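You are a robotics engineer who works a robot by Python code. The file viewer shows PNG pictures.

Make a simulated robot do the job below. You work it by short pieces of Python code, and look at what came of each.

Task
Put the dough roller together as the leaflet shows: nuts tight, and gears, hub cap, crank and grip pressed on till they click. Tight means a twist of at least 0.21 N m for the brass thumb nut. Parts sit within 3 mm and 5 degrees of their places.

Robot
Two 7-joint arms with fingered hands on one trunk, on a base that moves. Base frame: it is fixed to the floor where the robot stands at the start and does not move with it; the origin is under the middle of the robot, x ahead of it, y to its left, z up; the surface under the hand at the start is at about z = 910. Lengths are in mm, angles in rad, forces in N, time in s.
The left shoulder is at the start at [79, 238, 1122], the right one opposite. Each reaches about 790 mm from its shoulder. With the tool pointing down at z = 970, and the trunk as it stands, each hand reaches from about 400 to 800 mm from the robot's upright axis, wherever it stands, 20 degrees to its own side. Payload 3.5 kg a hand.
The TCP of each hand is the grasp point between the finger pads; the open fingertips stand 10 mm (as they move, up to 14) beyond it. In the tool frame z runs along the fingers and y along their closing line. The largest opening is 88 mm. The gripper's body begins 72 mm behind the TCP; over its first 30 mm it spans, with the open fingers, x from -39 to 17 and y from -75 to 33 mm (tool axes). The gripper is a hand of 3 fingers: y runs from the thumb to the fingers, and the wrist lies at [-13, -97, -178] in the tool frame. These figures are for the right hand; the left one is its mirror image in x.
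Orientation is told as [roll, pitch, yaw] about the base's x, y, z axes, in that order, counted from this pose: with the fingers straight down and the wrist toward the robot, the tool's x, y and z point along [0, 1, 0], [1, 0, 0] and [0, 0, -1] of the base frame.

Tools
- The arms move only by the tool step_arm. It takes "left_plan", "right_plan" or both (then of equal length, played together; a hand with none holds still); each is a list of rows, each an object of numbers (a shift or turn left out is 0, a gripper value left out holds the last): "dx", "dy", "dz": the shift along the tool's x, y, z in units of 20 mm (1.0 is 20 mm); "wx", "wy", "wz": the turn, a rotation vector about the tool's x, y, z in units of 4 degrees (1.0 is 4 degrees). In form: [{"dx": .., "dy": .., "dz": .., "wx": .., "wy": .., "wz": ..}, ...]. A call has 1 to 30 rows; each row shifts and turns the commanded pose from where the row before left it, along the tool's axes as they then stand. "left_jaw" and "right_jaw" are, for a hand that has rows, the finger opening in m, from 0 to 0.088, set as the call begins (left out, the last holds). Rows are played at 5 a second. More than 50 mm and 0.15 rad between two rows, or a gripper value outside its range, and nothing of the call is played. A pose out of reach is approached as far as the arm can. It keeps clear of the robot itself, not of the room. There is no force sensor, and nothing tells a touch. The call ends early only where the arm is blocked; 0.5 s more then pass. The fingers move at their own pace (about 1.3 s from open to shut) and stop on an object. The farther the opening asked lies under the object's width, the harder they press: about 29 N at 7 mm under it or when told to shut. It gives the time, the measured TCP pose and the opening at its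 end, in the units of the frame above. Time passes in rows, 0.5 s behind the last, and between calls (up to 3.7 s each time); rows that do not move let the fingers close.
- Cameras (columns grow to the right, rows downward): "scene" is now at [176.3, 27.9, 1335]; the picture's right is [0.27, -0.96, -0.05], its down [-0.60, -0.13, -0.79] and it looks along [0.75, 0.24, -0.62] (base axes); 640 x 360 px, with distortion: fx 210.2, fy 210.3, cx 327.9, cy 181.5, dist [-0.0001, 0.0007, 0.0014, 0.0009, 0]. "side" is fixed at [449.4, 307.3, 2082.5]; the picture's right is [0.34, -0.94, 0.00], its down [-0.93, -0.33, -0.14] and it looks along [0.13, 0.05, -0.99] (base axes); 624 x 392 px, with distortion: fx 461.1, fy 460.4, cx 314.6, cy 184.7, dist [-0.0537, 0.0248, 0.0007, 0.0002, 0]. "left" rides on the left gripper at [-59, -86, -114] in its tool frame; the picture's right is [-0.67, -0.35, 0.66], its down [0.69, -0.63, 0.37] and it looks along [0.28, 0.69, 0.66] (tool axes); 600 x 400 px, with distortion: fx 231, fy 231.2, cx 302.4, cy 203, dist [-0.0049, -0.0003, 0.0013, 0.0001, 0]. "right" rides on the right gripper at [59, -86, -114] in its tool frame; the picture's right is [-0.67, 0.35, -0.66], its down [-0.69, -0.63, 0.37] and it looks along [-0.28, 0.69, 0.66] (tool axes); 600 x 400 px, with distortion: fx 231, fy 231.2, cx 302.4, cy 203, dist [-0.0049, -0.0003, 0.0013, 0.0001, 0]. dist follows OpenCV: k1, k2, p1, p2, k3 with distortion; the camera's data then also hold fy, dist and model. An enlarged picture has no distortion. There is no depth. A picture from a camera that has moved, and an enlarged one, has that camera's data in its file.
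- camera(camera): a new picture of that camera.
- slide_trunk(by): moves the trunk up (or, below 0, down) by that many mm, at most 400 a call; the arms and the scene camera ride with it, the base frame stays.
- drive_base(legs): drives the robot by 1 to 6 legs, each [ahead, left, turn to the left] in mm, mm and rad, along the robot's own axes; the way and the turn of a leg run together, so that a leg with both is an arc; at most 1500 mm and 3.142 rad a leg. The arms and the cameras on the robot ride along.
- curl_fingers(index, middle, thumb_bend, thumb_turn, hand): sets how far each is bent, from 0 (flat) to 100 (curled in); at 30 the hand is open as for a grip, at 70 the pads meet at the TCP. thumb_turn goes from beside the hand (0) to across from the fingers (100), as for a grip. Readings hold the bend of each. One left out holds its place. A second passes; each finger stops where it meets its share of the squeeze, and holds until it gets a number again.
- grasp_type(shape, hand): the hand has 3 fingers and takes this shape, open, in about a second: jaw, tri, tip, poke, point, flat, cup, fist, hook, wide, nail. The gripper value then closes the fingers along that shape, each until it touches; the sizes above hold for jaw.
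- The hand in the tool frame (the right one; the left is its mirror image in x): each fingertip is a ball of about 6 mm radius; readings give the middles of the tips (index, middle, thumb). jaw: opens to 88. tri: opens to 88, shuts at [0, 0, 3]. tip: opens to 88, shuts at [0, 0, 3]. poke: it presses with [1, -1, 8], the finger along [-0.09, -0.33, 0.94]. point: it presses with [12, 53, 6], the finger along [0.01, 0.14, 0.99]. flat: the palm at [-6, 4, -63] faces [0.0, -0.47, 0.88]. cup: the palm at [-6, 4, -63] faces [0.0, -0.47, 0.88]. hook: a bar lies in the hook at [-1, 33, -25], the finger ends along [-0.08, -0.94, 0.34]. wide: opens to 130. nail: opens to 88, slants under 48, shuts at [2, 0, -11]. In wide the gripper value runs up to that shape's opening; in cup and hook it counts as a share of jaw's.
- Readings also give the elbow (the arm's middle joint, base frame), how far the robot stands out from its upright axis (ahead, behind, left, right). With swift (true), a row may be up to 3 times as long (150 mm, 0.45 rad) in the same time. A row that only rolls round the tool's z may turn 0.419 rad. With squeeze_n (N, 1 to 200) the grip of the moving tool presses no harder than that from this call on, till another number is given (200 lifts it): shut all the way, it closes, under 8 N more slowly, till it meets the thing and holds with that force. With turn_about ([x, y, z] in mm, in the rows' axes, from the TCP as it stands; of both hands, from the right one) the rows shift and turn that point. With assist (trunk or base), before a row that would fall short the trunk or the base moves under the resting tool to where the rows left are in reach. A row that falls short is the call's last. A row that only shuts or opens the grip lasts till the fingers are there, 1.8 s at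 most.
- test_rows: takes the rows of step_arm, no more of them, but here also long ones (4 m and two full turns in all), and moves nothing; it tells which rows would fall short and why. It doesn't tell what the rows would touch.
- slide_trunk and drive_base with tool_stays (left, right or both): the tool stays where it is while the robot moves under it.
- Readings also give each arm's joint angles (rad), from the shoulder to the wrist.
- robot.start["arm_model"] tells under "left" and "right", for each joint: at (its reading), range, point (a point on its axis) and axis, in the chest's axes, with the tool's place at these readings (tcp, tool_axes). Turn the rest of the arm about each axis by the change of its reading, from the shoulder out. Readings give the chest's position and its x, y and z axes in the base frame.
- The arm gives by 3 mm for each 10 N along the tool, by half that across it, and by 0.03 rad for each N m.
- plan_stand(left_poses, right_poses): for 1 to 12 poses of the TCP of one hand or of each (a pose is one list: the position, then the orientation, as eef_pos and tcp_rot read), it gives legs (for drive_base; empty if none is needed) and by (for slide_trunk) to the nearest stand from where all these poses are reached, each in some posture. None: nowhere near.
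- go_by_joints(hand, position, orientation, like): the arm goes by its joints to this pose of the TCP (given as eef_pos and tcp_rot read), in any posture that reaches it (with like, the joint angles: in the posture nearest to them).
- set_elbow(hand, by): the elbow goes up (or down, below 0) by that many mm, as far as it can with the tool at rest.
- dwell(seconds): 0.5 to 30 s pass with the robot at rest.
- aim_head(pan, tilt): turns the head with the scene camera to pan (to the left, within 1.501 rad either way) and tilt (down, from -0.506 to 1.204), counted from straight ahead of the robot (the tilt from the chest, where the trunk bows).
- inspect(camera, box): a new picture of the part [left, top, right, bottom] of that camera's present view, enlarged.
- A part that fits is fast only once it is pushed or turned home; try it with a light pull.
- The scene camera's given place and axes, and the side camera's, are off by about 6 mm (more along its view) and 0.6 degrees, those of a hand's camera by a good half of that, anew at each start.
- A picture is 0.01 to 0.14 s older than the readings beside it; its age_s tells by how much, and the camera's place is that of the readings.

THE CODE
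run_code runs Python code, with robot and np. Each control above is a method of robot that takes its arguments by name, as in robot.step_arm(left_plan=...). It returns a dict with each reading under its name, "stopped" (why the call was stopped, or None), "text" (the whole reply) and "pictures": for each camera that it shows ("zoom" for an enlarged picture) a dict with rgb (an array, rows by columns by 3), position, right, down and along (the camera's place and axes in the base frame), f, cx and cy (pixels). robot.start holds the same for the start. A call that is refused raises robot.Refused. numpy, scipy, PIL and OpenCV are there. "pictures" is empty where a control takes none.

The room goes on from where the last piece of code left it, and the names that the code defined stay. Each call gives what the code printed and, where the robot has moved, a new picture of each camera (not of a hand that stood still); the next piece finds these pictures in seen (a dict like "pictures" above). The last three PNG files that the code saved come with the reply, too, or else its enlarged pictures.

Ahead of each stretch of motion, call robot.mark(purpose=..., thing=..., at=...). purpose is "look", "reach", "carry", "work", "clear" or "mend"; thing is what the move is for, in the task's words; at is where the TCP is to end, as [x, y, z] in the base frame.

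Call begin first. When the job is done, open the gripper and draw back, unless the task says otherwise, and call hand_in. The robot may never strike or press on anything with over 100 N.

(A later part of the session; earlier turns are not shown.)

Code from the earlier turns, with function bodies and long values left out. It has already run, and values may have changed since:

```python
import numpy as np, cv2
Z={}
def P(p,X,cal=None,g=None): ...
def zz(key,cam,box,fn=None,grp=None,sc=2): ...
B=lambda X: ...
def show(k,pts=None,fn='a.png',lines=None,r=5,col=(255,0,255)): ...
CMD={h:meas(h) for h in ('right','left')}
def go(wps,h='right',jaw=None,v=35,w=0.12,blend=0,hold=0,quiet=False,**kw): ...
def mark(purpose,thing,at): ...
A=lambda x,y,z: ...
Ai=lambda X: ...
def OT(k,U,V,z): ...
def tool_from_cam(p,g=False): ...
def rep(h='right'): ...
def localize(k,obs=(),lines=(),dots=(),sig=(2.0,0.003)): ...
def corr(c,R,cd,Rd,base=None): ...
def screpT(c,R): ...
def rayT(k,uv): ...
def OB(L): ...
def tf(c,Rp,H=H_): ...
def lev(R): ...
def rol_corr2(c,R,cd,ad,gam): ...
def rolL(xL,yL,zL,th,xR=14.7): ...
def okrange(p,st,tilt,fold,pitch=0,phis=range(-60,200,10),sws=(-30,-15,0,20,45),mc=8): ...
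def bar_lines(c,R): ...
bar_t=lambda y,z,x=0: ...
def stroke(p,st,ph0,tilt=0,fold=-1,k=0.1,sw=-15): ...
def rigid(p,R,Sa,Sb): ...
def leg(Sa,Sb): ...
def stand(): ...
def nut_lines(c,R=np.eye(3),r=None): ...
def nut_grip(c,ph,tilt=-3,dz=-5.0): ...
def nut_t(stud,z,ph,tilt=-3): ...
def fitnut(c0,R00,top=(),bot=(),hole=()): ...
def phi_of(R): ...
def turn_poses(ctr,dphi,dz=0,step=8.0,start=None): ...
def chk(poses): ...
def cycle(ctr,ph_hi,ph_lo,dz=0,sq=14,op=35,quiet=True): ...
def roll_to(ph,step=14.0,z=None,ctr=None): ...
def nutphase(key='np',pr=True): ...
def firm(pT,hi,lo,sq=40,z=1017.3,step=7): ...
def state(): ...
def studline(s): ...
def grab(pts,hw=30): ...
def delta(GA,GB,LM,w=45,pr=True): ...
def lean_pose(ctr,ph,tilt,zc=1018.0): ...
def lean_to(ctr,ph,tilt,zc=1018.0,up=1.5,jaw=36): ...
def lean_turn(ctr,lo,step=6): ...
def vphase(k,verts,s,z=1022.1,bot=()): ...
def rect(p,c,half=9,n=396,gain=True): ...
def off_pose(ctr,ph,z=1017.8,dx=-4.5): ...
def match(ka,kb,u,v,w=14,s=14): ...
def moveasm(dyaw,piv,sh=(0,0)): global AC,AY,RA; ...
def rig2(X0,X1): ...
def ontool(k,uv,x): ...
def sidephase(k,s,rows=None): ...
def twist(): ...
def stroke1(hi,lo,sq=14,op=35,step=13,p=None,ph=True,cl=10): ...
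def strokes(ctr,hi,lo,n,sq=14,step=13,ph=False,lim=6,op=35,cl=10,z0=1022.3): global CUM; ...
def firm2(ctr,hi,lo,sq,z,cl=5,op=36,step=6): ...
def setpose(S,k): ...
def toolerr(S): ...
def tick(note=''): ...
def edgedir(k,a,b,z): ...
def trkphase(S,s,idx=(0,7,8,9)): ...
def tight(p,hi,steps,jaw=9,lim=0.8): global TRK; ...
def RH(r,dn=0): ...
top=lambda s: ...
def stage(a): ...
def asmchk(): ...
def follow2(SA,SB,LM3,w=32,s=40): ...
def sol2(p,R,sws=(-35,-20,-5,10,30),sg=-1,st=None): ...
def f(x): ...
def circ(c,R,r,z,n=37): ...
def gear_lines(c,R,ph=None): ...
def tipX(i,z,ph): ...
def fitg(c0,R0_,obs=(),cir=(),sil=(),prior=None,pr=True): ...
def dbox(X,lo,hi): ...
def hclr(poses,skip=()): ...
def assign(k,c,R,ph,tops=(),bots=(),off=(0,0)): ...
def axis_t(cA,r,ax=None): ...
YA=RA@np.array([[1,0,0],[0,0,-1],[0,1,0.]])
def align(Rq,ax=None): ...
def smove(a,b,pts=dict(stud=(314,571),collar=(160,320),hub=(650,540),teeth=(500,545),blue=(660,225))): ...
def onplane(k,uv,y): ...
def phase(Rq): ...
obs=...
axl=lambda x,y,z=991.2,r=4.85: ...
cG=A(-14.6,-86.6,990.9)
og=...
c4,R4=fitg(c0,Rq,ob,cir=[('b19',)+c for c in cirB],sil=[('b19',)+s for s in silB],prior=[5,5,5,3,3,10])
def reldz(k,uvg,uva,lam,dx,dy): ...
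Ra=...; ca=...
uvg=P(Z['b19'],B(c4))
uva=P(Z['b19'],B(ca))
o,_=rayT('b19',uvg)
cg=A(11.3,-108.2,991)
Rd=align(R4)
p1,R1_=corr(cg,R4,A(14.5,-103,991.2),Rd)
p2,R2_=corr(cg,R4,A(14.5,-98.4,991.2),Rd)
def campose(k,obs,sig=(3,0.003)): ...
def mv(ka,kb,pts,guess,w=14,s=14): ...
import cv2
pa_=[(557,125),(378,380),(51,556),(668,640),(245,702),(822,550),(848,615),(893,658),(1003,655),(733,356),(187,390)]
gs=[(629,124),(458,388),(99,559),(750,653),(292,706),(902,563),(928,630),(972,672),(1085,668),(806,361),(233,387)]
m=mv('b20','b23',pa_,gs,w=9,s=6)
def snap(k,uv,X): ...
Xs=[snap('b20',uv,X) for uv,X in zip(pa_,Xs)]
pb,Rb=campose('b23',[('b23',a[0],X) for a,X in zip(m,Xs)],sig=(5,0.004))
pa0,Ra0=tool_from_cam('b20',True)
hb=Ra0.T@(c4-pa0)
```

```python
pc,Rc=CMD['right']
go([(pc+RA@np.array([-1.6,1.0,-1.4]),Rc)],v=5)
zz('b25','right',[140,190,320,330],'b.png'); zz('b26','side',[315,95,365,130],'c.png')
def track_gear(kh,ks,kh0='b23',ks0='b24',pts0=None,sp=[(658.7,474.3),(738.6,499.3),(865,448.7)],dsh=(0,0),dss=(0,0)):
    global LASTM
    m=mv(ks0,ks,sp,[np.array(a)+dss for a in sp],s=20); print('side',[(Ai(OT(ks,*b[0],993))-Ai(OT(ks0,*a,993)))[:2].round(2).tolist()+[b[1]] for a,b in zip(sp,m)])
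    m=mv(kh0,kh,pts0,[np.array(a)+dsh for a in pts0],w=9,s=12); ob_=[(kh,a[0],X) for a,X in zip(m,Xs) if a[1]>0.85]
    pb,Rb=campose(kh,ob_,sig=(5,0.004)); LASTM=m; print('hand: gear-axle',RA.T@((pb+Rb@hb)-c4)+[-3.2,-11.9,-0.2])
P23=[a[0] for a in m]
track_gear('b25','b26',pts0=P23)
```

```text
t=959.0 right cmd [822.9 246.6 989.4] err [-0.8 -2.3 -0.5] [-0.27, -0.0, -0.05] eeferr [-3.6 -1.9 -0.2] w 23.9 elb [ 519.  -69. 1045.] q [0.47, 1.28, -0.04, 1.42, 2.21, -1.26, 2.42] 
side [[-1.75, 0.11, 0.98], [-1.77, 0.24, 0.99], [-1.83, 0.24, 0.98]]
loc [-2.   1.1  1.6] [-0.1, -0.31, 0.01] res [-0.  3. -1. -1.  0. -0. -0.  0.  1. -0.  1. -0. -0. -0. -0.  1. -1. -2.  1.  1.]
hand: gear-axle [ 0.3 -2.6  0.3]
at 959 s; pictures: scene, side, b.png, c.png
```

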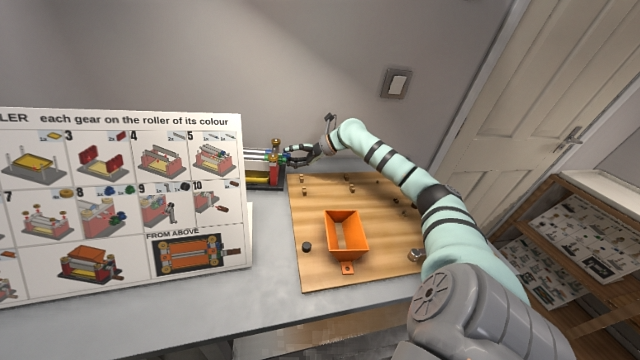

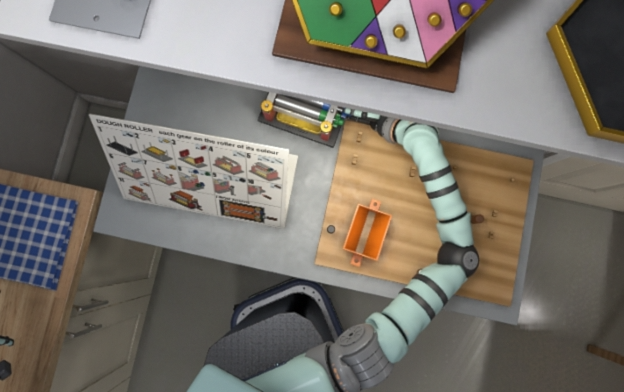

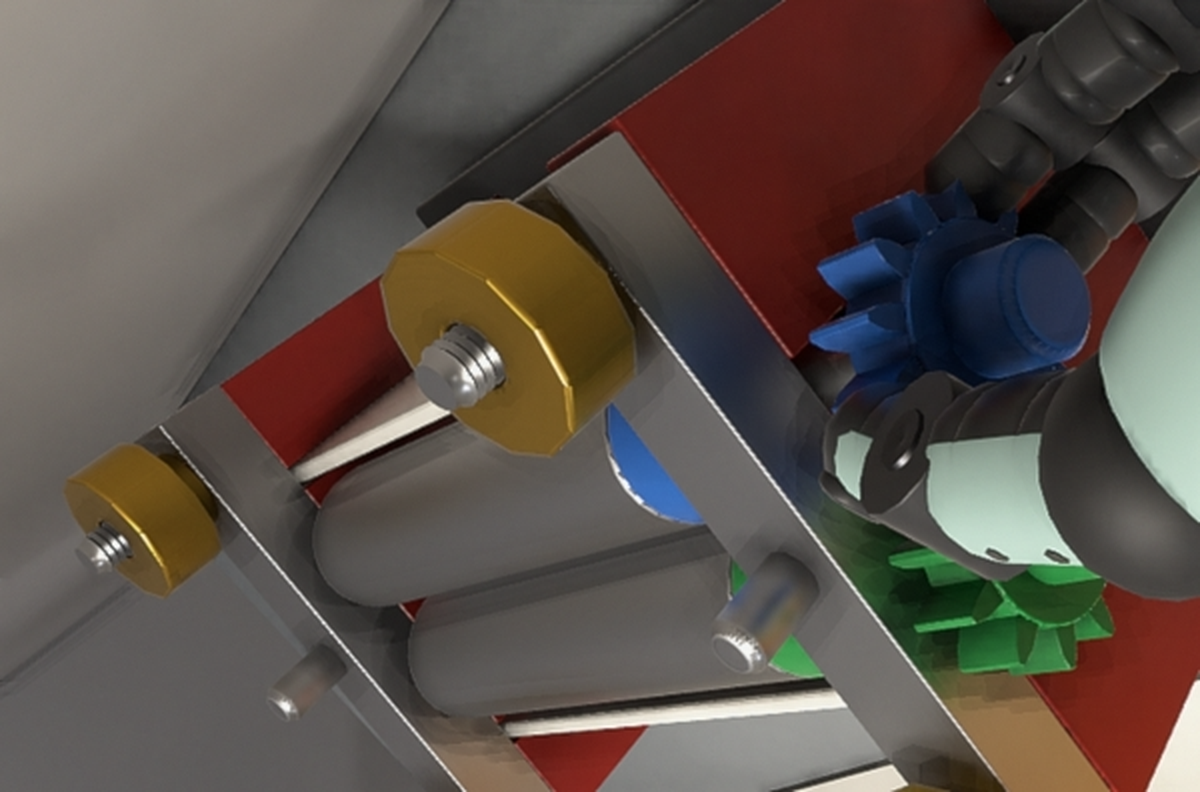

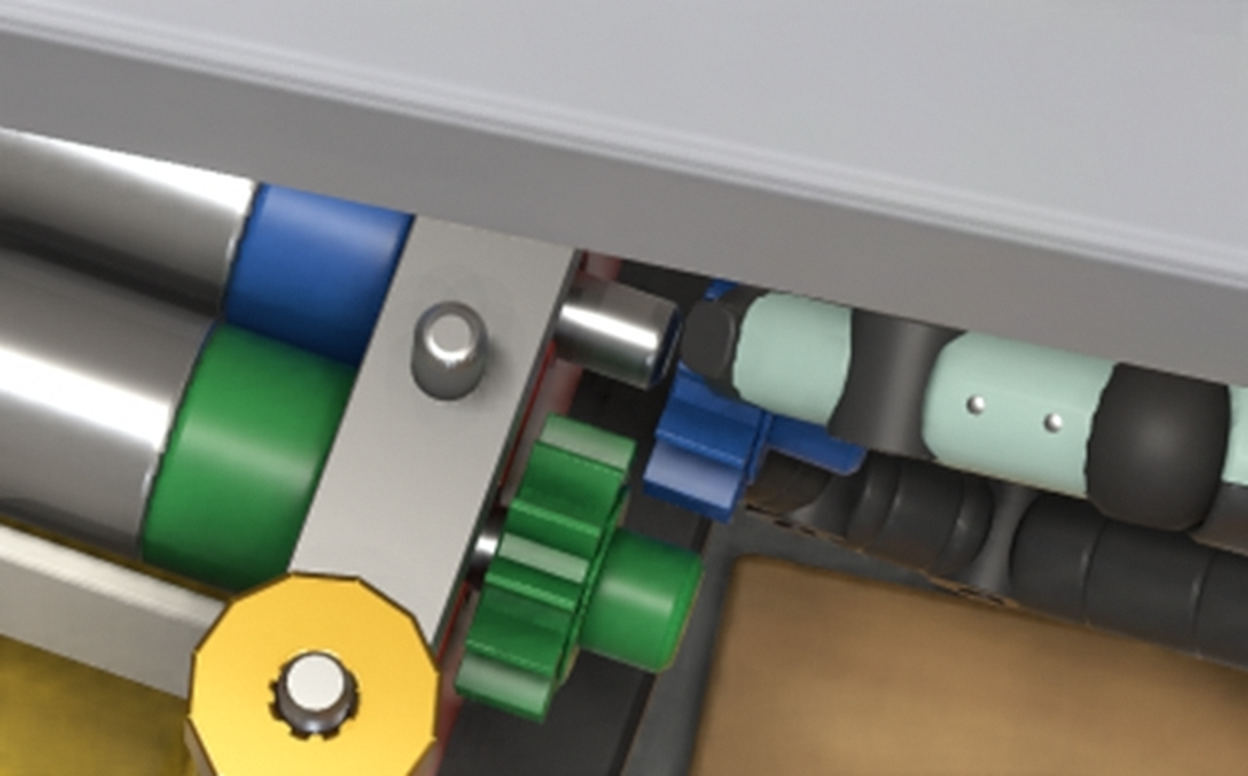

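```python
rep()
zz('b27','side',[315,95,365,130],'c.png'); print(mv('b26','b27',[(650,488),(730,513)],[(650,488),(730,513)]))
```

```text
t=959.0 right cmd [822.9 246.6 989.4] err [-0.8 -2.3 -0.5] [-0.27, -0.0, -0.05] eeferr [-3.6 -1.9 -0.2] w 23.9 elb [ 519.  -69. 1045.] q [0.47, 1.28, -0.04, 1.42, 2.21, -1.26, 2.42] 
[(array([650., 488.]), 1.0), (array([730., 513.]), 1.0)]
at 959 s; pictures: c.png
```

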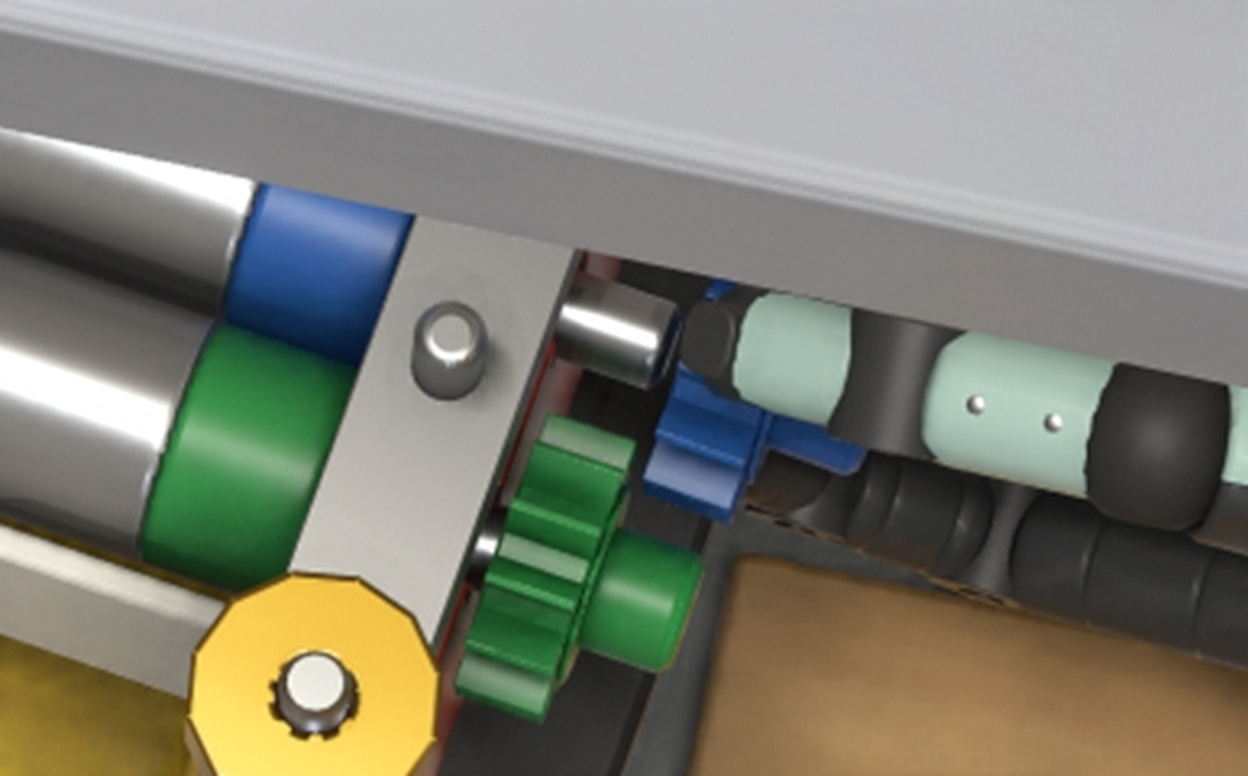

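```python
mark('work','blue gear',CMD['right'][0]+RA[:,1]*18)
pc,Rc=CMD['right']
go([(pc+RA@np.array([-0.2,8.5,-0.2]),Rc)],v=3)
zz('b28','right',[140,190,320,330],'b.png'); zz('b29','side',[315,95,365,130],'c.png')
track_gear('b28','b29',pts0=P23,dsh=(45,0),dss=(-72,-5)); smove('b26','b29')
```

```text
t=960.1 right cmd [823.8 255.  989.2] err [-0.3 -4.6 -1.8] [-0.21, -0.06, -0.11] eeferr [-2.  -5.4 -1.8] w 23.9 elb [ 524.  -62. 1040.] q [0.49, 1.27, -0.05, 1.42, 2.2, -1.25, 2.43] 
side [[-1.64, 12.51, 0.72], [-0.96, 3.4, 0.93], [-0.9, 4.53, 0.79]]
loc [-0.6 -1.5  2.3] [0.0, 0.02, -0.0] res [-0. -0.  0.  0.]
hand: gear-axle [ 2.3  1.3 -0.1]
{'stud': ([-0.05, -0.01], 0.98), 'collar': ([-0.07, 3.53], 1.0), 'hub': ([0.06, -0.11], 0.99), 'teeth': ([-0.04, -0.02], 1.0), 'blue': ([3.0, -1.49], 0.21)}
at 960 s; pictures: scene, right, side, b.png, c.png
```

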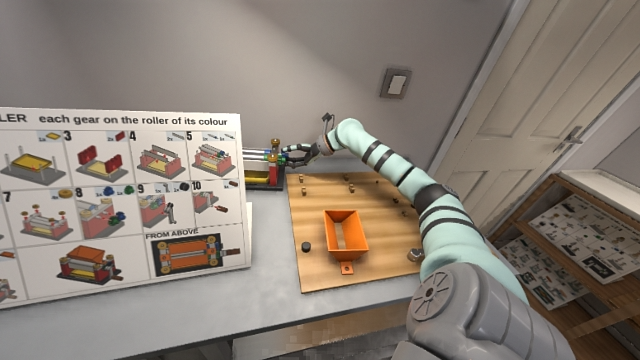

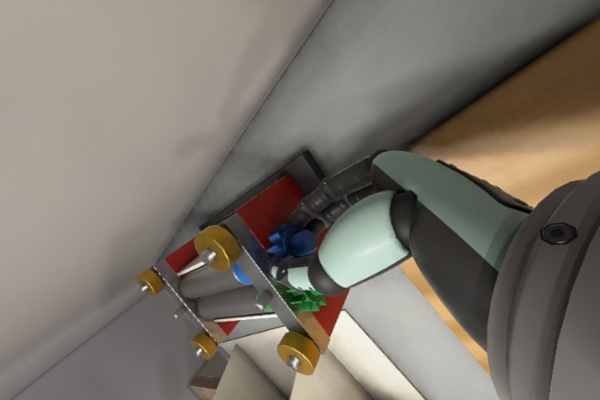

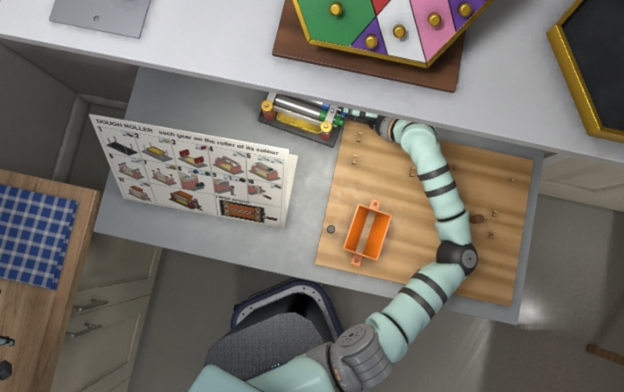

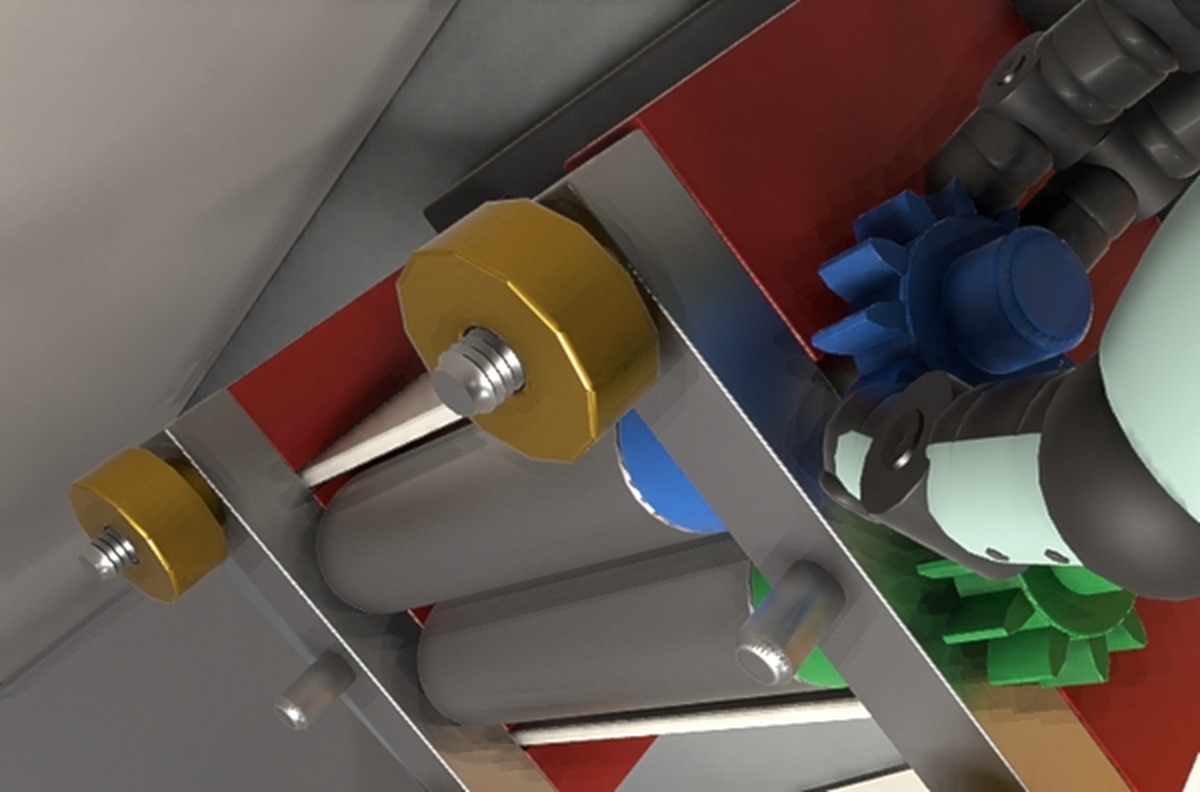

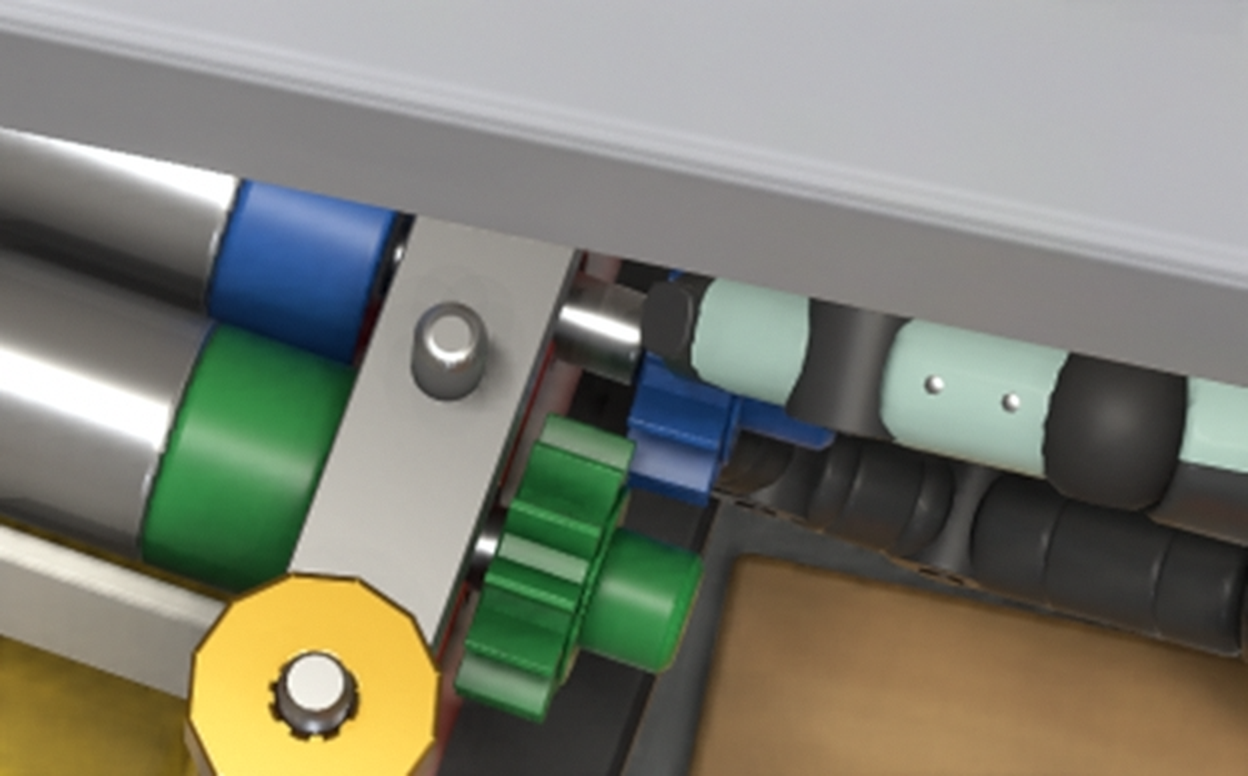

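```python
gs=[(638,114),(452,386),(90,566),(757,662),(287,711),(917,570),(943,640),(989,682),(1107,680),(820,364),(229,390)]
m=mv('b23','b28',P23,gs,w=9,s=5); print([(a[0].round(0).tolist(),a[1]) for a in m])
pb,Rb=campose('b28',[('b28',a[0],X) for a,X in zip(m,Xs) if a[1]>0.8],sig=(5,0.004)); print('hand: gear-axle',RA.T@((pb+Rb@hb)-c4)+[-3.2,-11.9,-0.2])
zz('b30','right',[235,190,335,265]); HG=(hb,Ra0.T@R4)
show('b30',None,'a.png',gear_lines(pb+Rb@HG[0],Rb@HG[1],0))
zz('b31','side',[333,102,357,118],'c.png')
```

```text
[([636.0, 116.0], 0.97), ([456.0, 385.0], 0.9), ([91.0, 563.0], 0.98), ([757.0, 663.0], 0.98), ([288.0, 713.0], 0.97), ([916.0, 568.0], 0.95), ([943.0, 637.0], 0.96), ([990.0, 682.0], 0.98), ([1107.0, 679.0], 0.99), ([823.0, 368.0], 0.8), ([227.0, 390.0], 0.97)]
loc [-1.6  0.2  1.6] [-0.1, -0.15, 0.03] res [ 1.  0. -1.  2. -0. -1. -1.  0. -0.  0.  0. -1.  1. -1. -0. -1.  0.  0.  1.  1.]
hand: gear-axle [ 1.3  2.7 -1. ]
at 960 s; pictures: a.png, c.png
```

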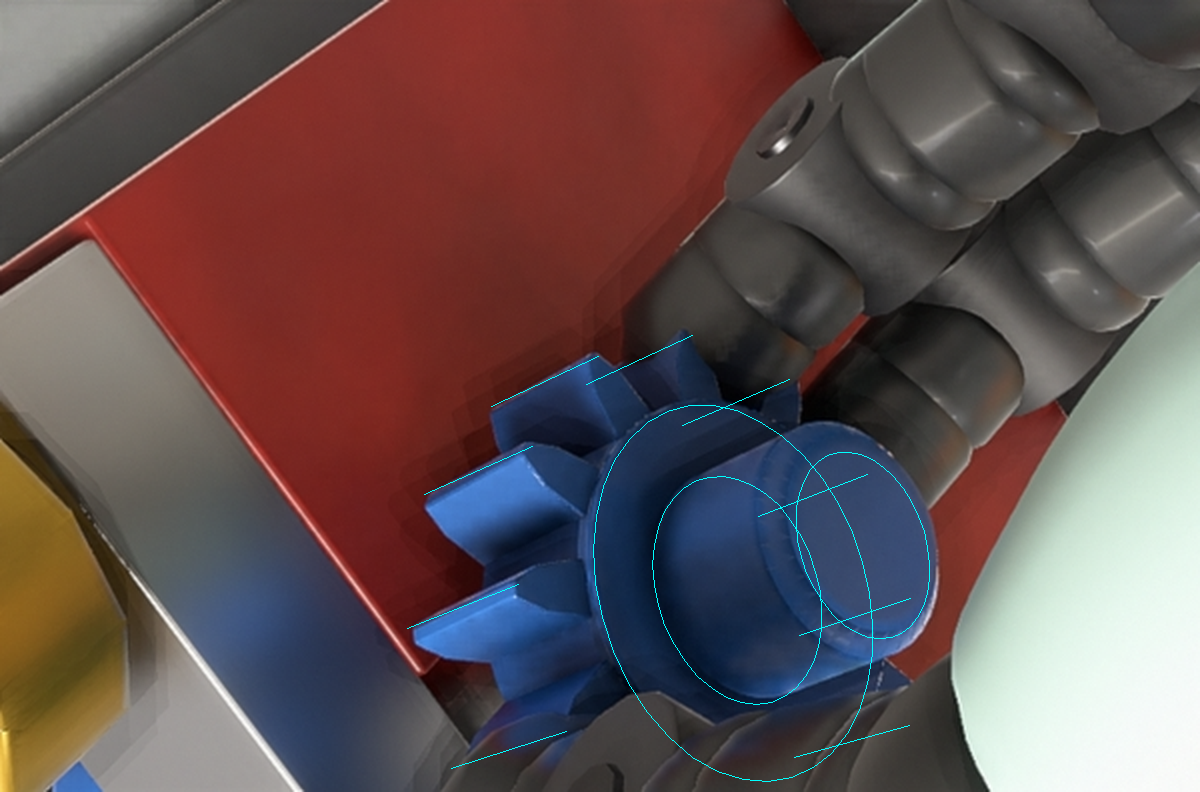

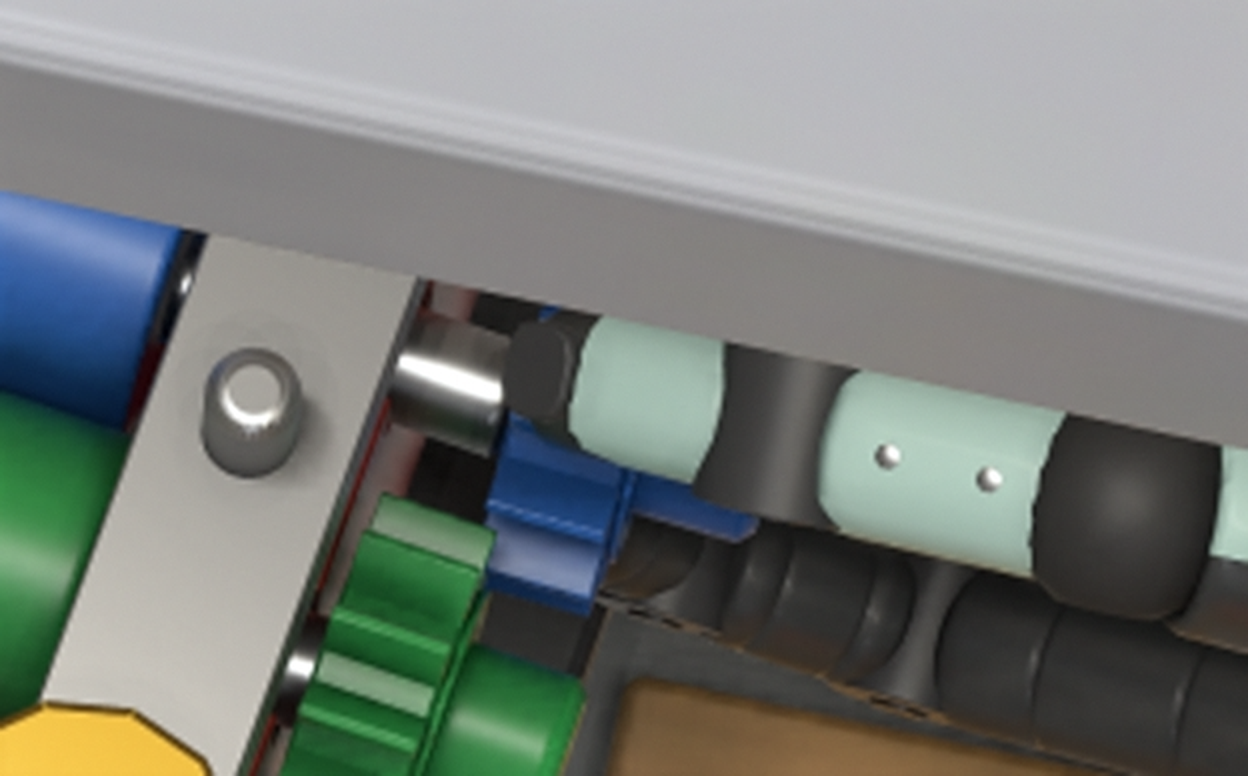

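```python
pc,Rc=CMD['right']
go([(pc+RA@np.array([-0.5,-1.5,0.3]),Rc),(pc+RA@np.array([-1.6,-1.0,1.0]),Rc)],v=1.5)
def chk(kh,ks,prev,dsh=(0,0),s=10):
    global MPREV
    zz(kh,'right',[140,190,320,330],'b.png'); zz(ks,'side',[315,95,365,130],'c.png')
    m=mv(prev,kh,MPREV,[np.array(a)+dsh for a in MPREV],w=9,s=s)
    pb,Rb=campose(kh,[(kh,a[0],X) for a,X in zip(m,Xs) if a[1]>0.8],sig=(5,0.004)); print('hand: gear-axle',RA.T@((pb+Rb@hb)-c4)+[-3.2,-11.9,-0.2],[a[1] for a in m])
    MPREV=[a[0] for a in m]; return pb,Rb
MPREV=[a[0] for a in m]
pb,Rb=chk('b32','b33','b28')
zz('b34','right',[235,190,335,265]); show('b34',None,'a.png',gear_lines(pb+Rb@HG[0],Rb@HG[1],0))
```

```text
t=961.4 right cmd [822.1 254.3 990.2] err [-1.9 -0.8 -1. ] [-0.32, -0.09, -0.0] eeferr [-0.9 -2.2 -0.8] w 22.8 elb [ 522.  -68. 1042.] q [0.49, 1.27, -0.05, 1.43, 2.19, -1.24, 2.44] 
loc [ 0.5 -0.2 -0.3] [0.22, -0.03, 0.11] res [-0. -1. -0.  0.  0. -0.  0.  1.]
hand: gear-axle [-0.8  5.6 -0.4] [0.55, 0.5, 0.98, 0.67, 0.98, 0.19, 0.32, 0.83, 0.79, 0.67, 0.98]
at 961 s; pictures: scene, side, b.png, c.png, a.png
```

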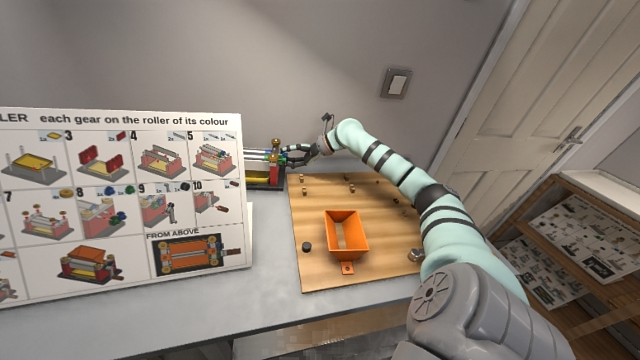

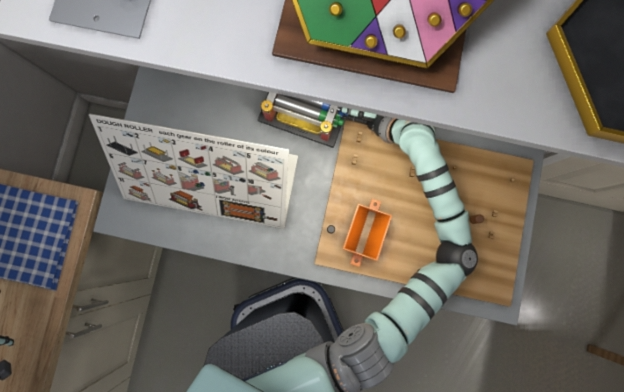

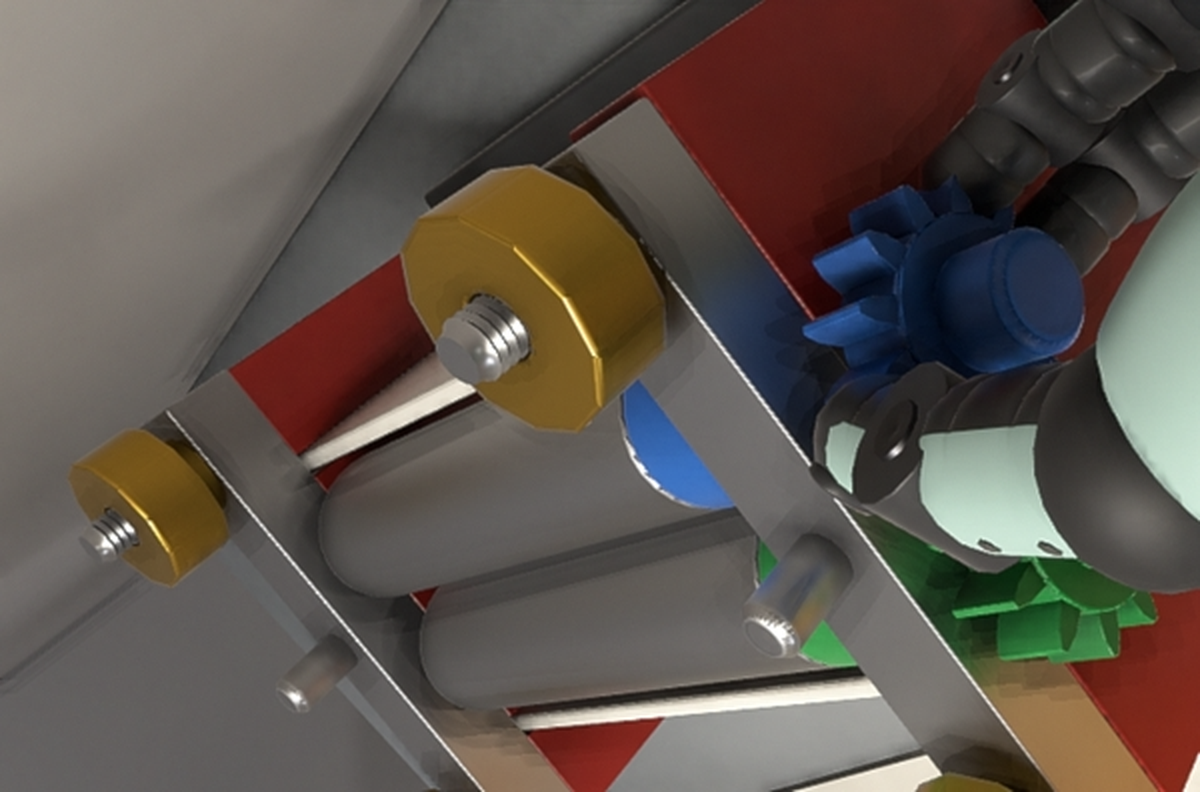

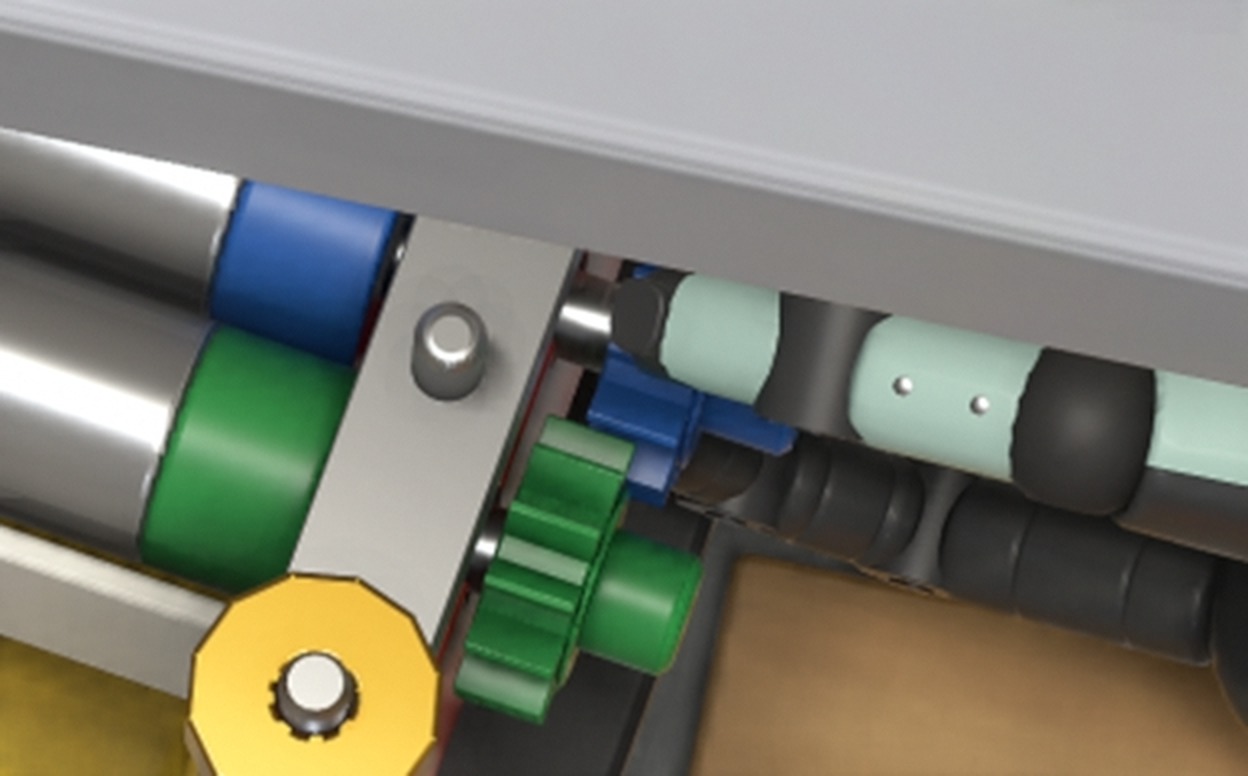

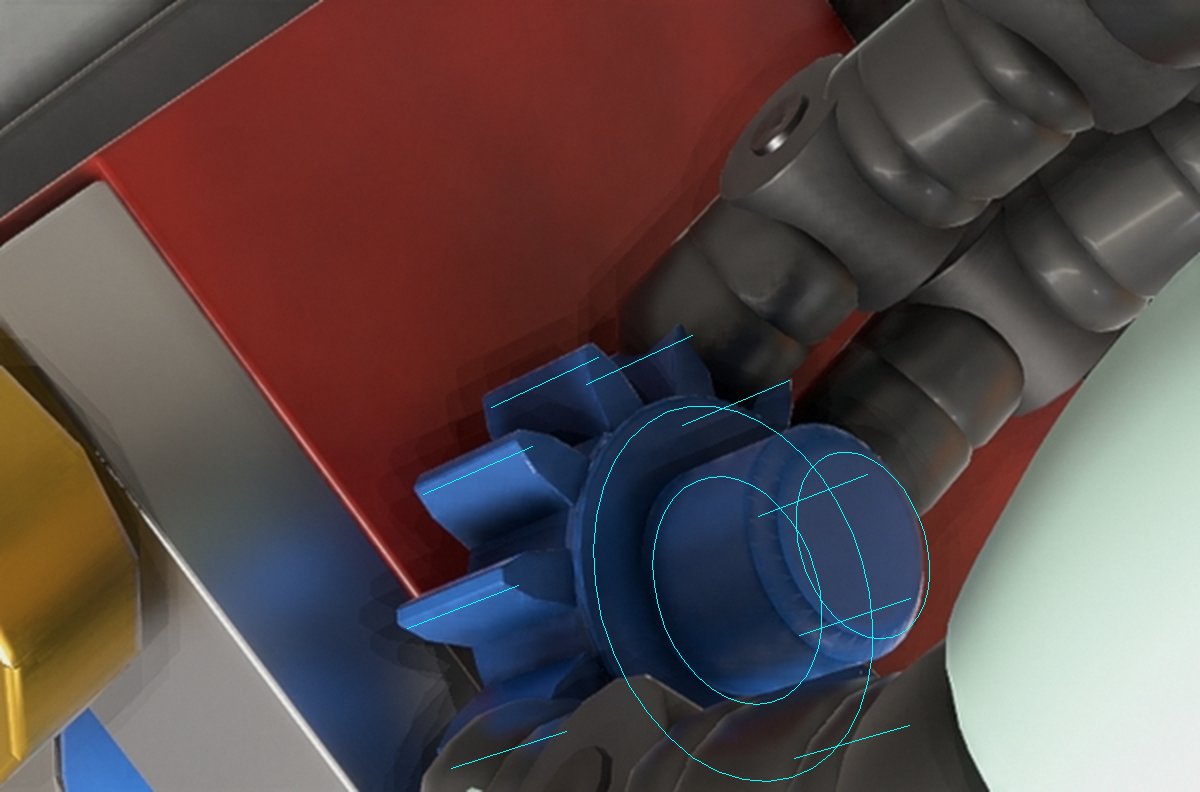

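```python
pc,Rc=CMD['right']
go([(pc+RA@np.array([0.3,8.0,0.3]),Rc)],v=2.5)
zz('b35','right',[235,190,335,265],'a.png'); zz('b36','side',[315,95,365,130],'c.png')
SP=dict(stud=(314,700),gcollar=(175,430),bcollar=(225,245),ghub=(690,600),pin=(450,338))
smove('b26','b36',SP)
```

```text
t=962.7 right cmd [823.4 262.1 990.5] err [-0.1 -2.7 -1. ] [-0.22, -0.05, -0.11] eeferr [-1.1 -3.5  0.5] w 22.6 elb [ 529.  -63. 1040.] q [0.52, 1.26, -0.08, 1.42, 2.18, -1.24, 2.45] 
{'stud': ([-0.0, -0.0], 1.0), 'gcollar': ([-0.05, 0.0], 1.0), 'bcollar': ([0.1, 1.93], 1.0), 'ghub': ([-0.19, -0.04], 0.99), 'pin': ([-0.02, -0.02], 1.0)}
at 963 s; pictures: scene, right, side, a.png, c.png
```

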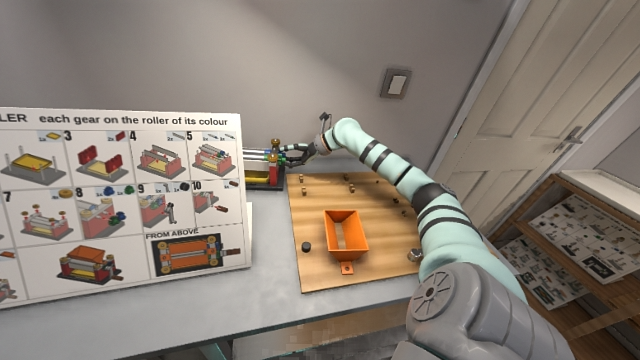

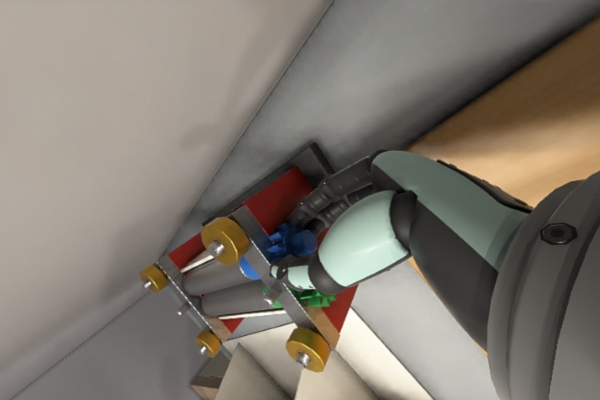

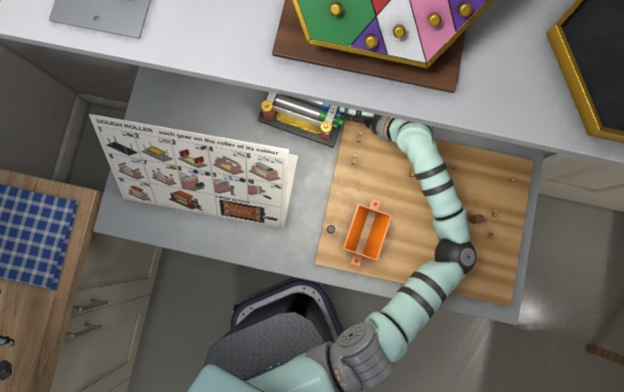

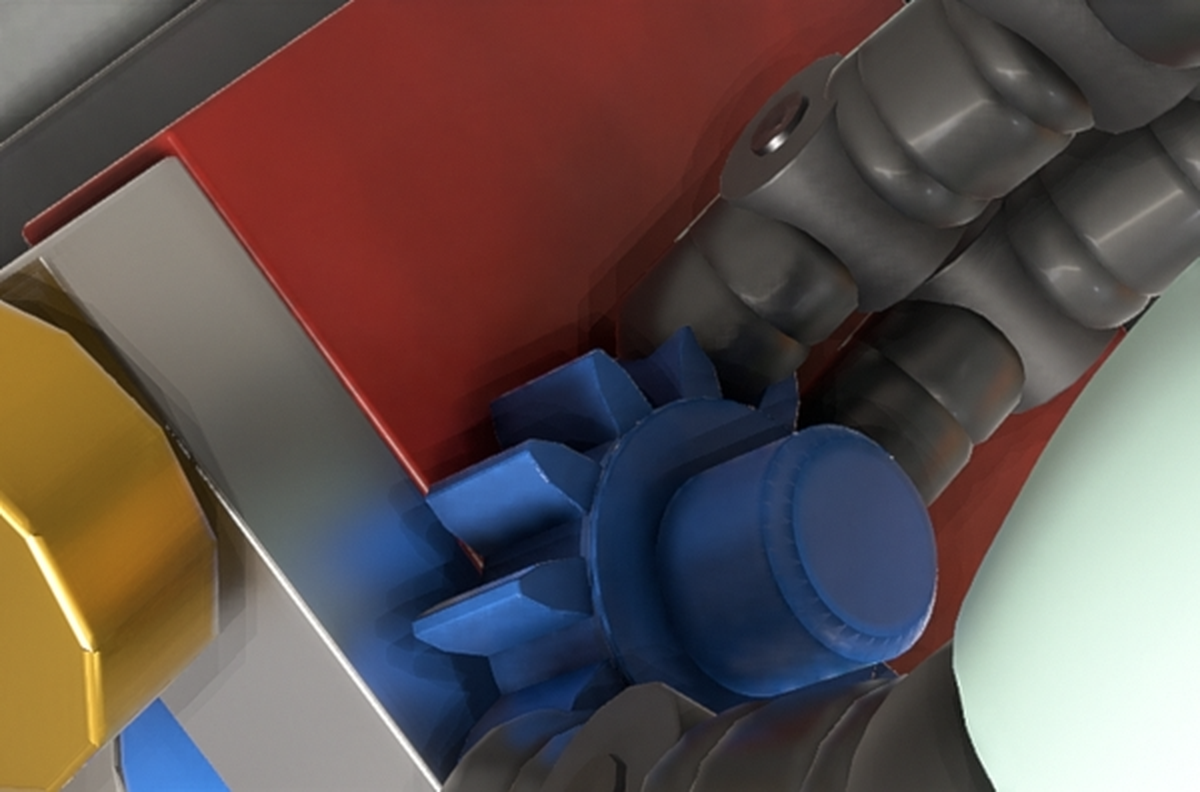

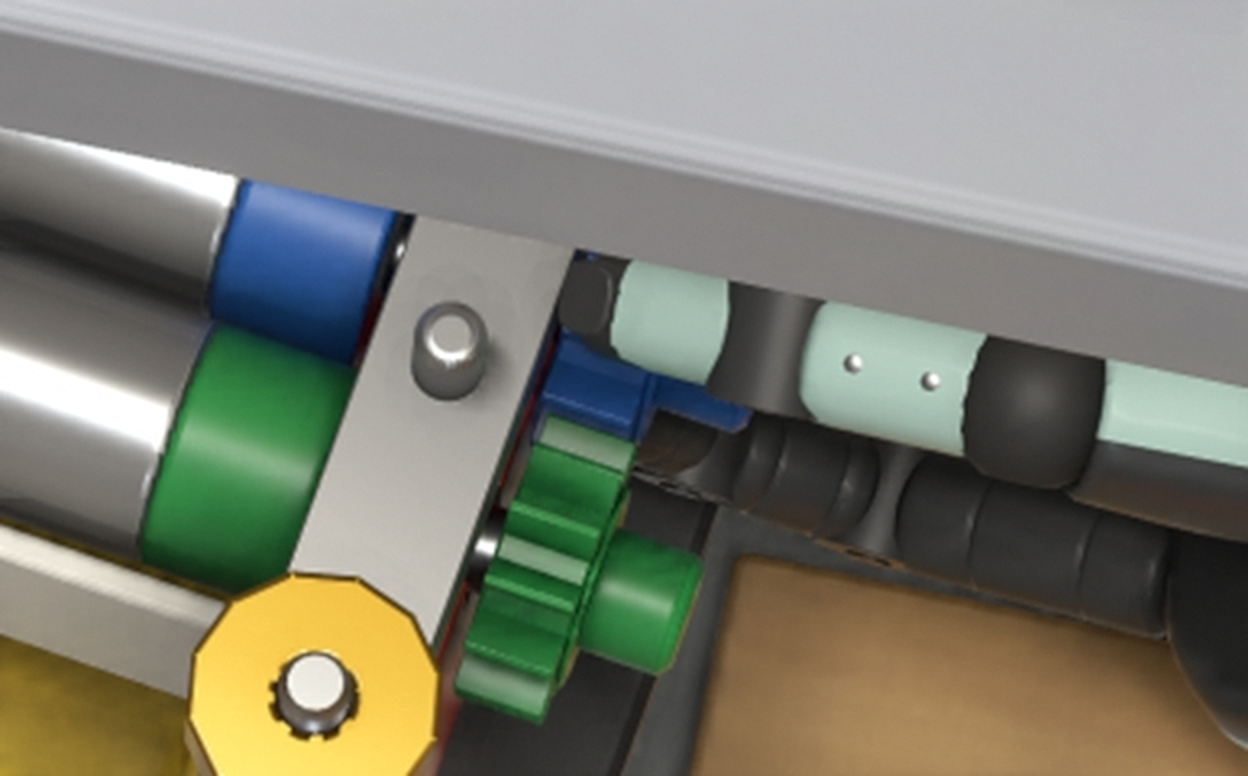

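```python
pc,Rc=CMD['right']
go([(pc+RA@np.array([-0.3,5.0,0.2]),Rc)],v=2)
zz('b37','right',[235,190,335,265],'a.png'); zz('b38','side',[315,95,365,130],'c.png')
SP['bhub']=(742,424); SP['thumb']=(853,363)
smove('b36','b38',SP)
```

```text
t=964.0 right cmd [823.8 267.1 990.7] err [-0.4 -7.  -1.8] [-0.14, -0.12, -0.07] eeferr [-0.5 -8.2 -2.2] w 23.9 elb [ 526.  -59. 1040.] q [0.53, 1.26, -0.09, 1.42, 2.17, -1.24, 2.46] 
{'stud': ([-0.0, 0.0], 1.0), 'gcollar': ([0.02, 0.02], 1.0), 'bcollar': ([0.44, -0.27], 0.99), 'ghub': ([0.01, 0.03], 1.0), 'pin': ([-0.0, 0.01], 1.0), 'bhub': ([0.34, 0.53], 0.86), 'thumb': ([0.58, 0.97], 0.97)}
at 964 s; pictures: scene, side, a.png, c.png
```

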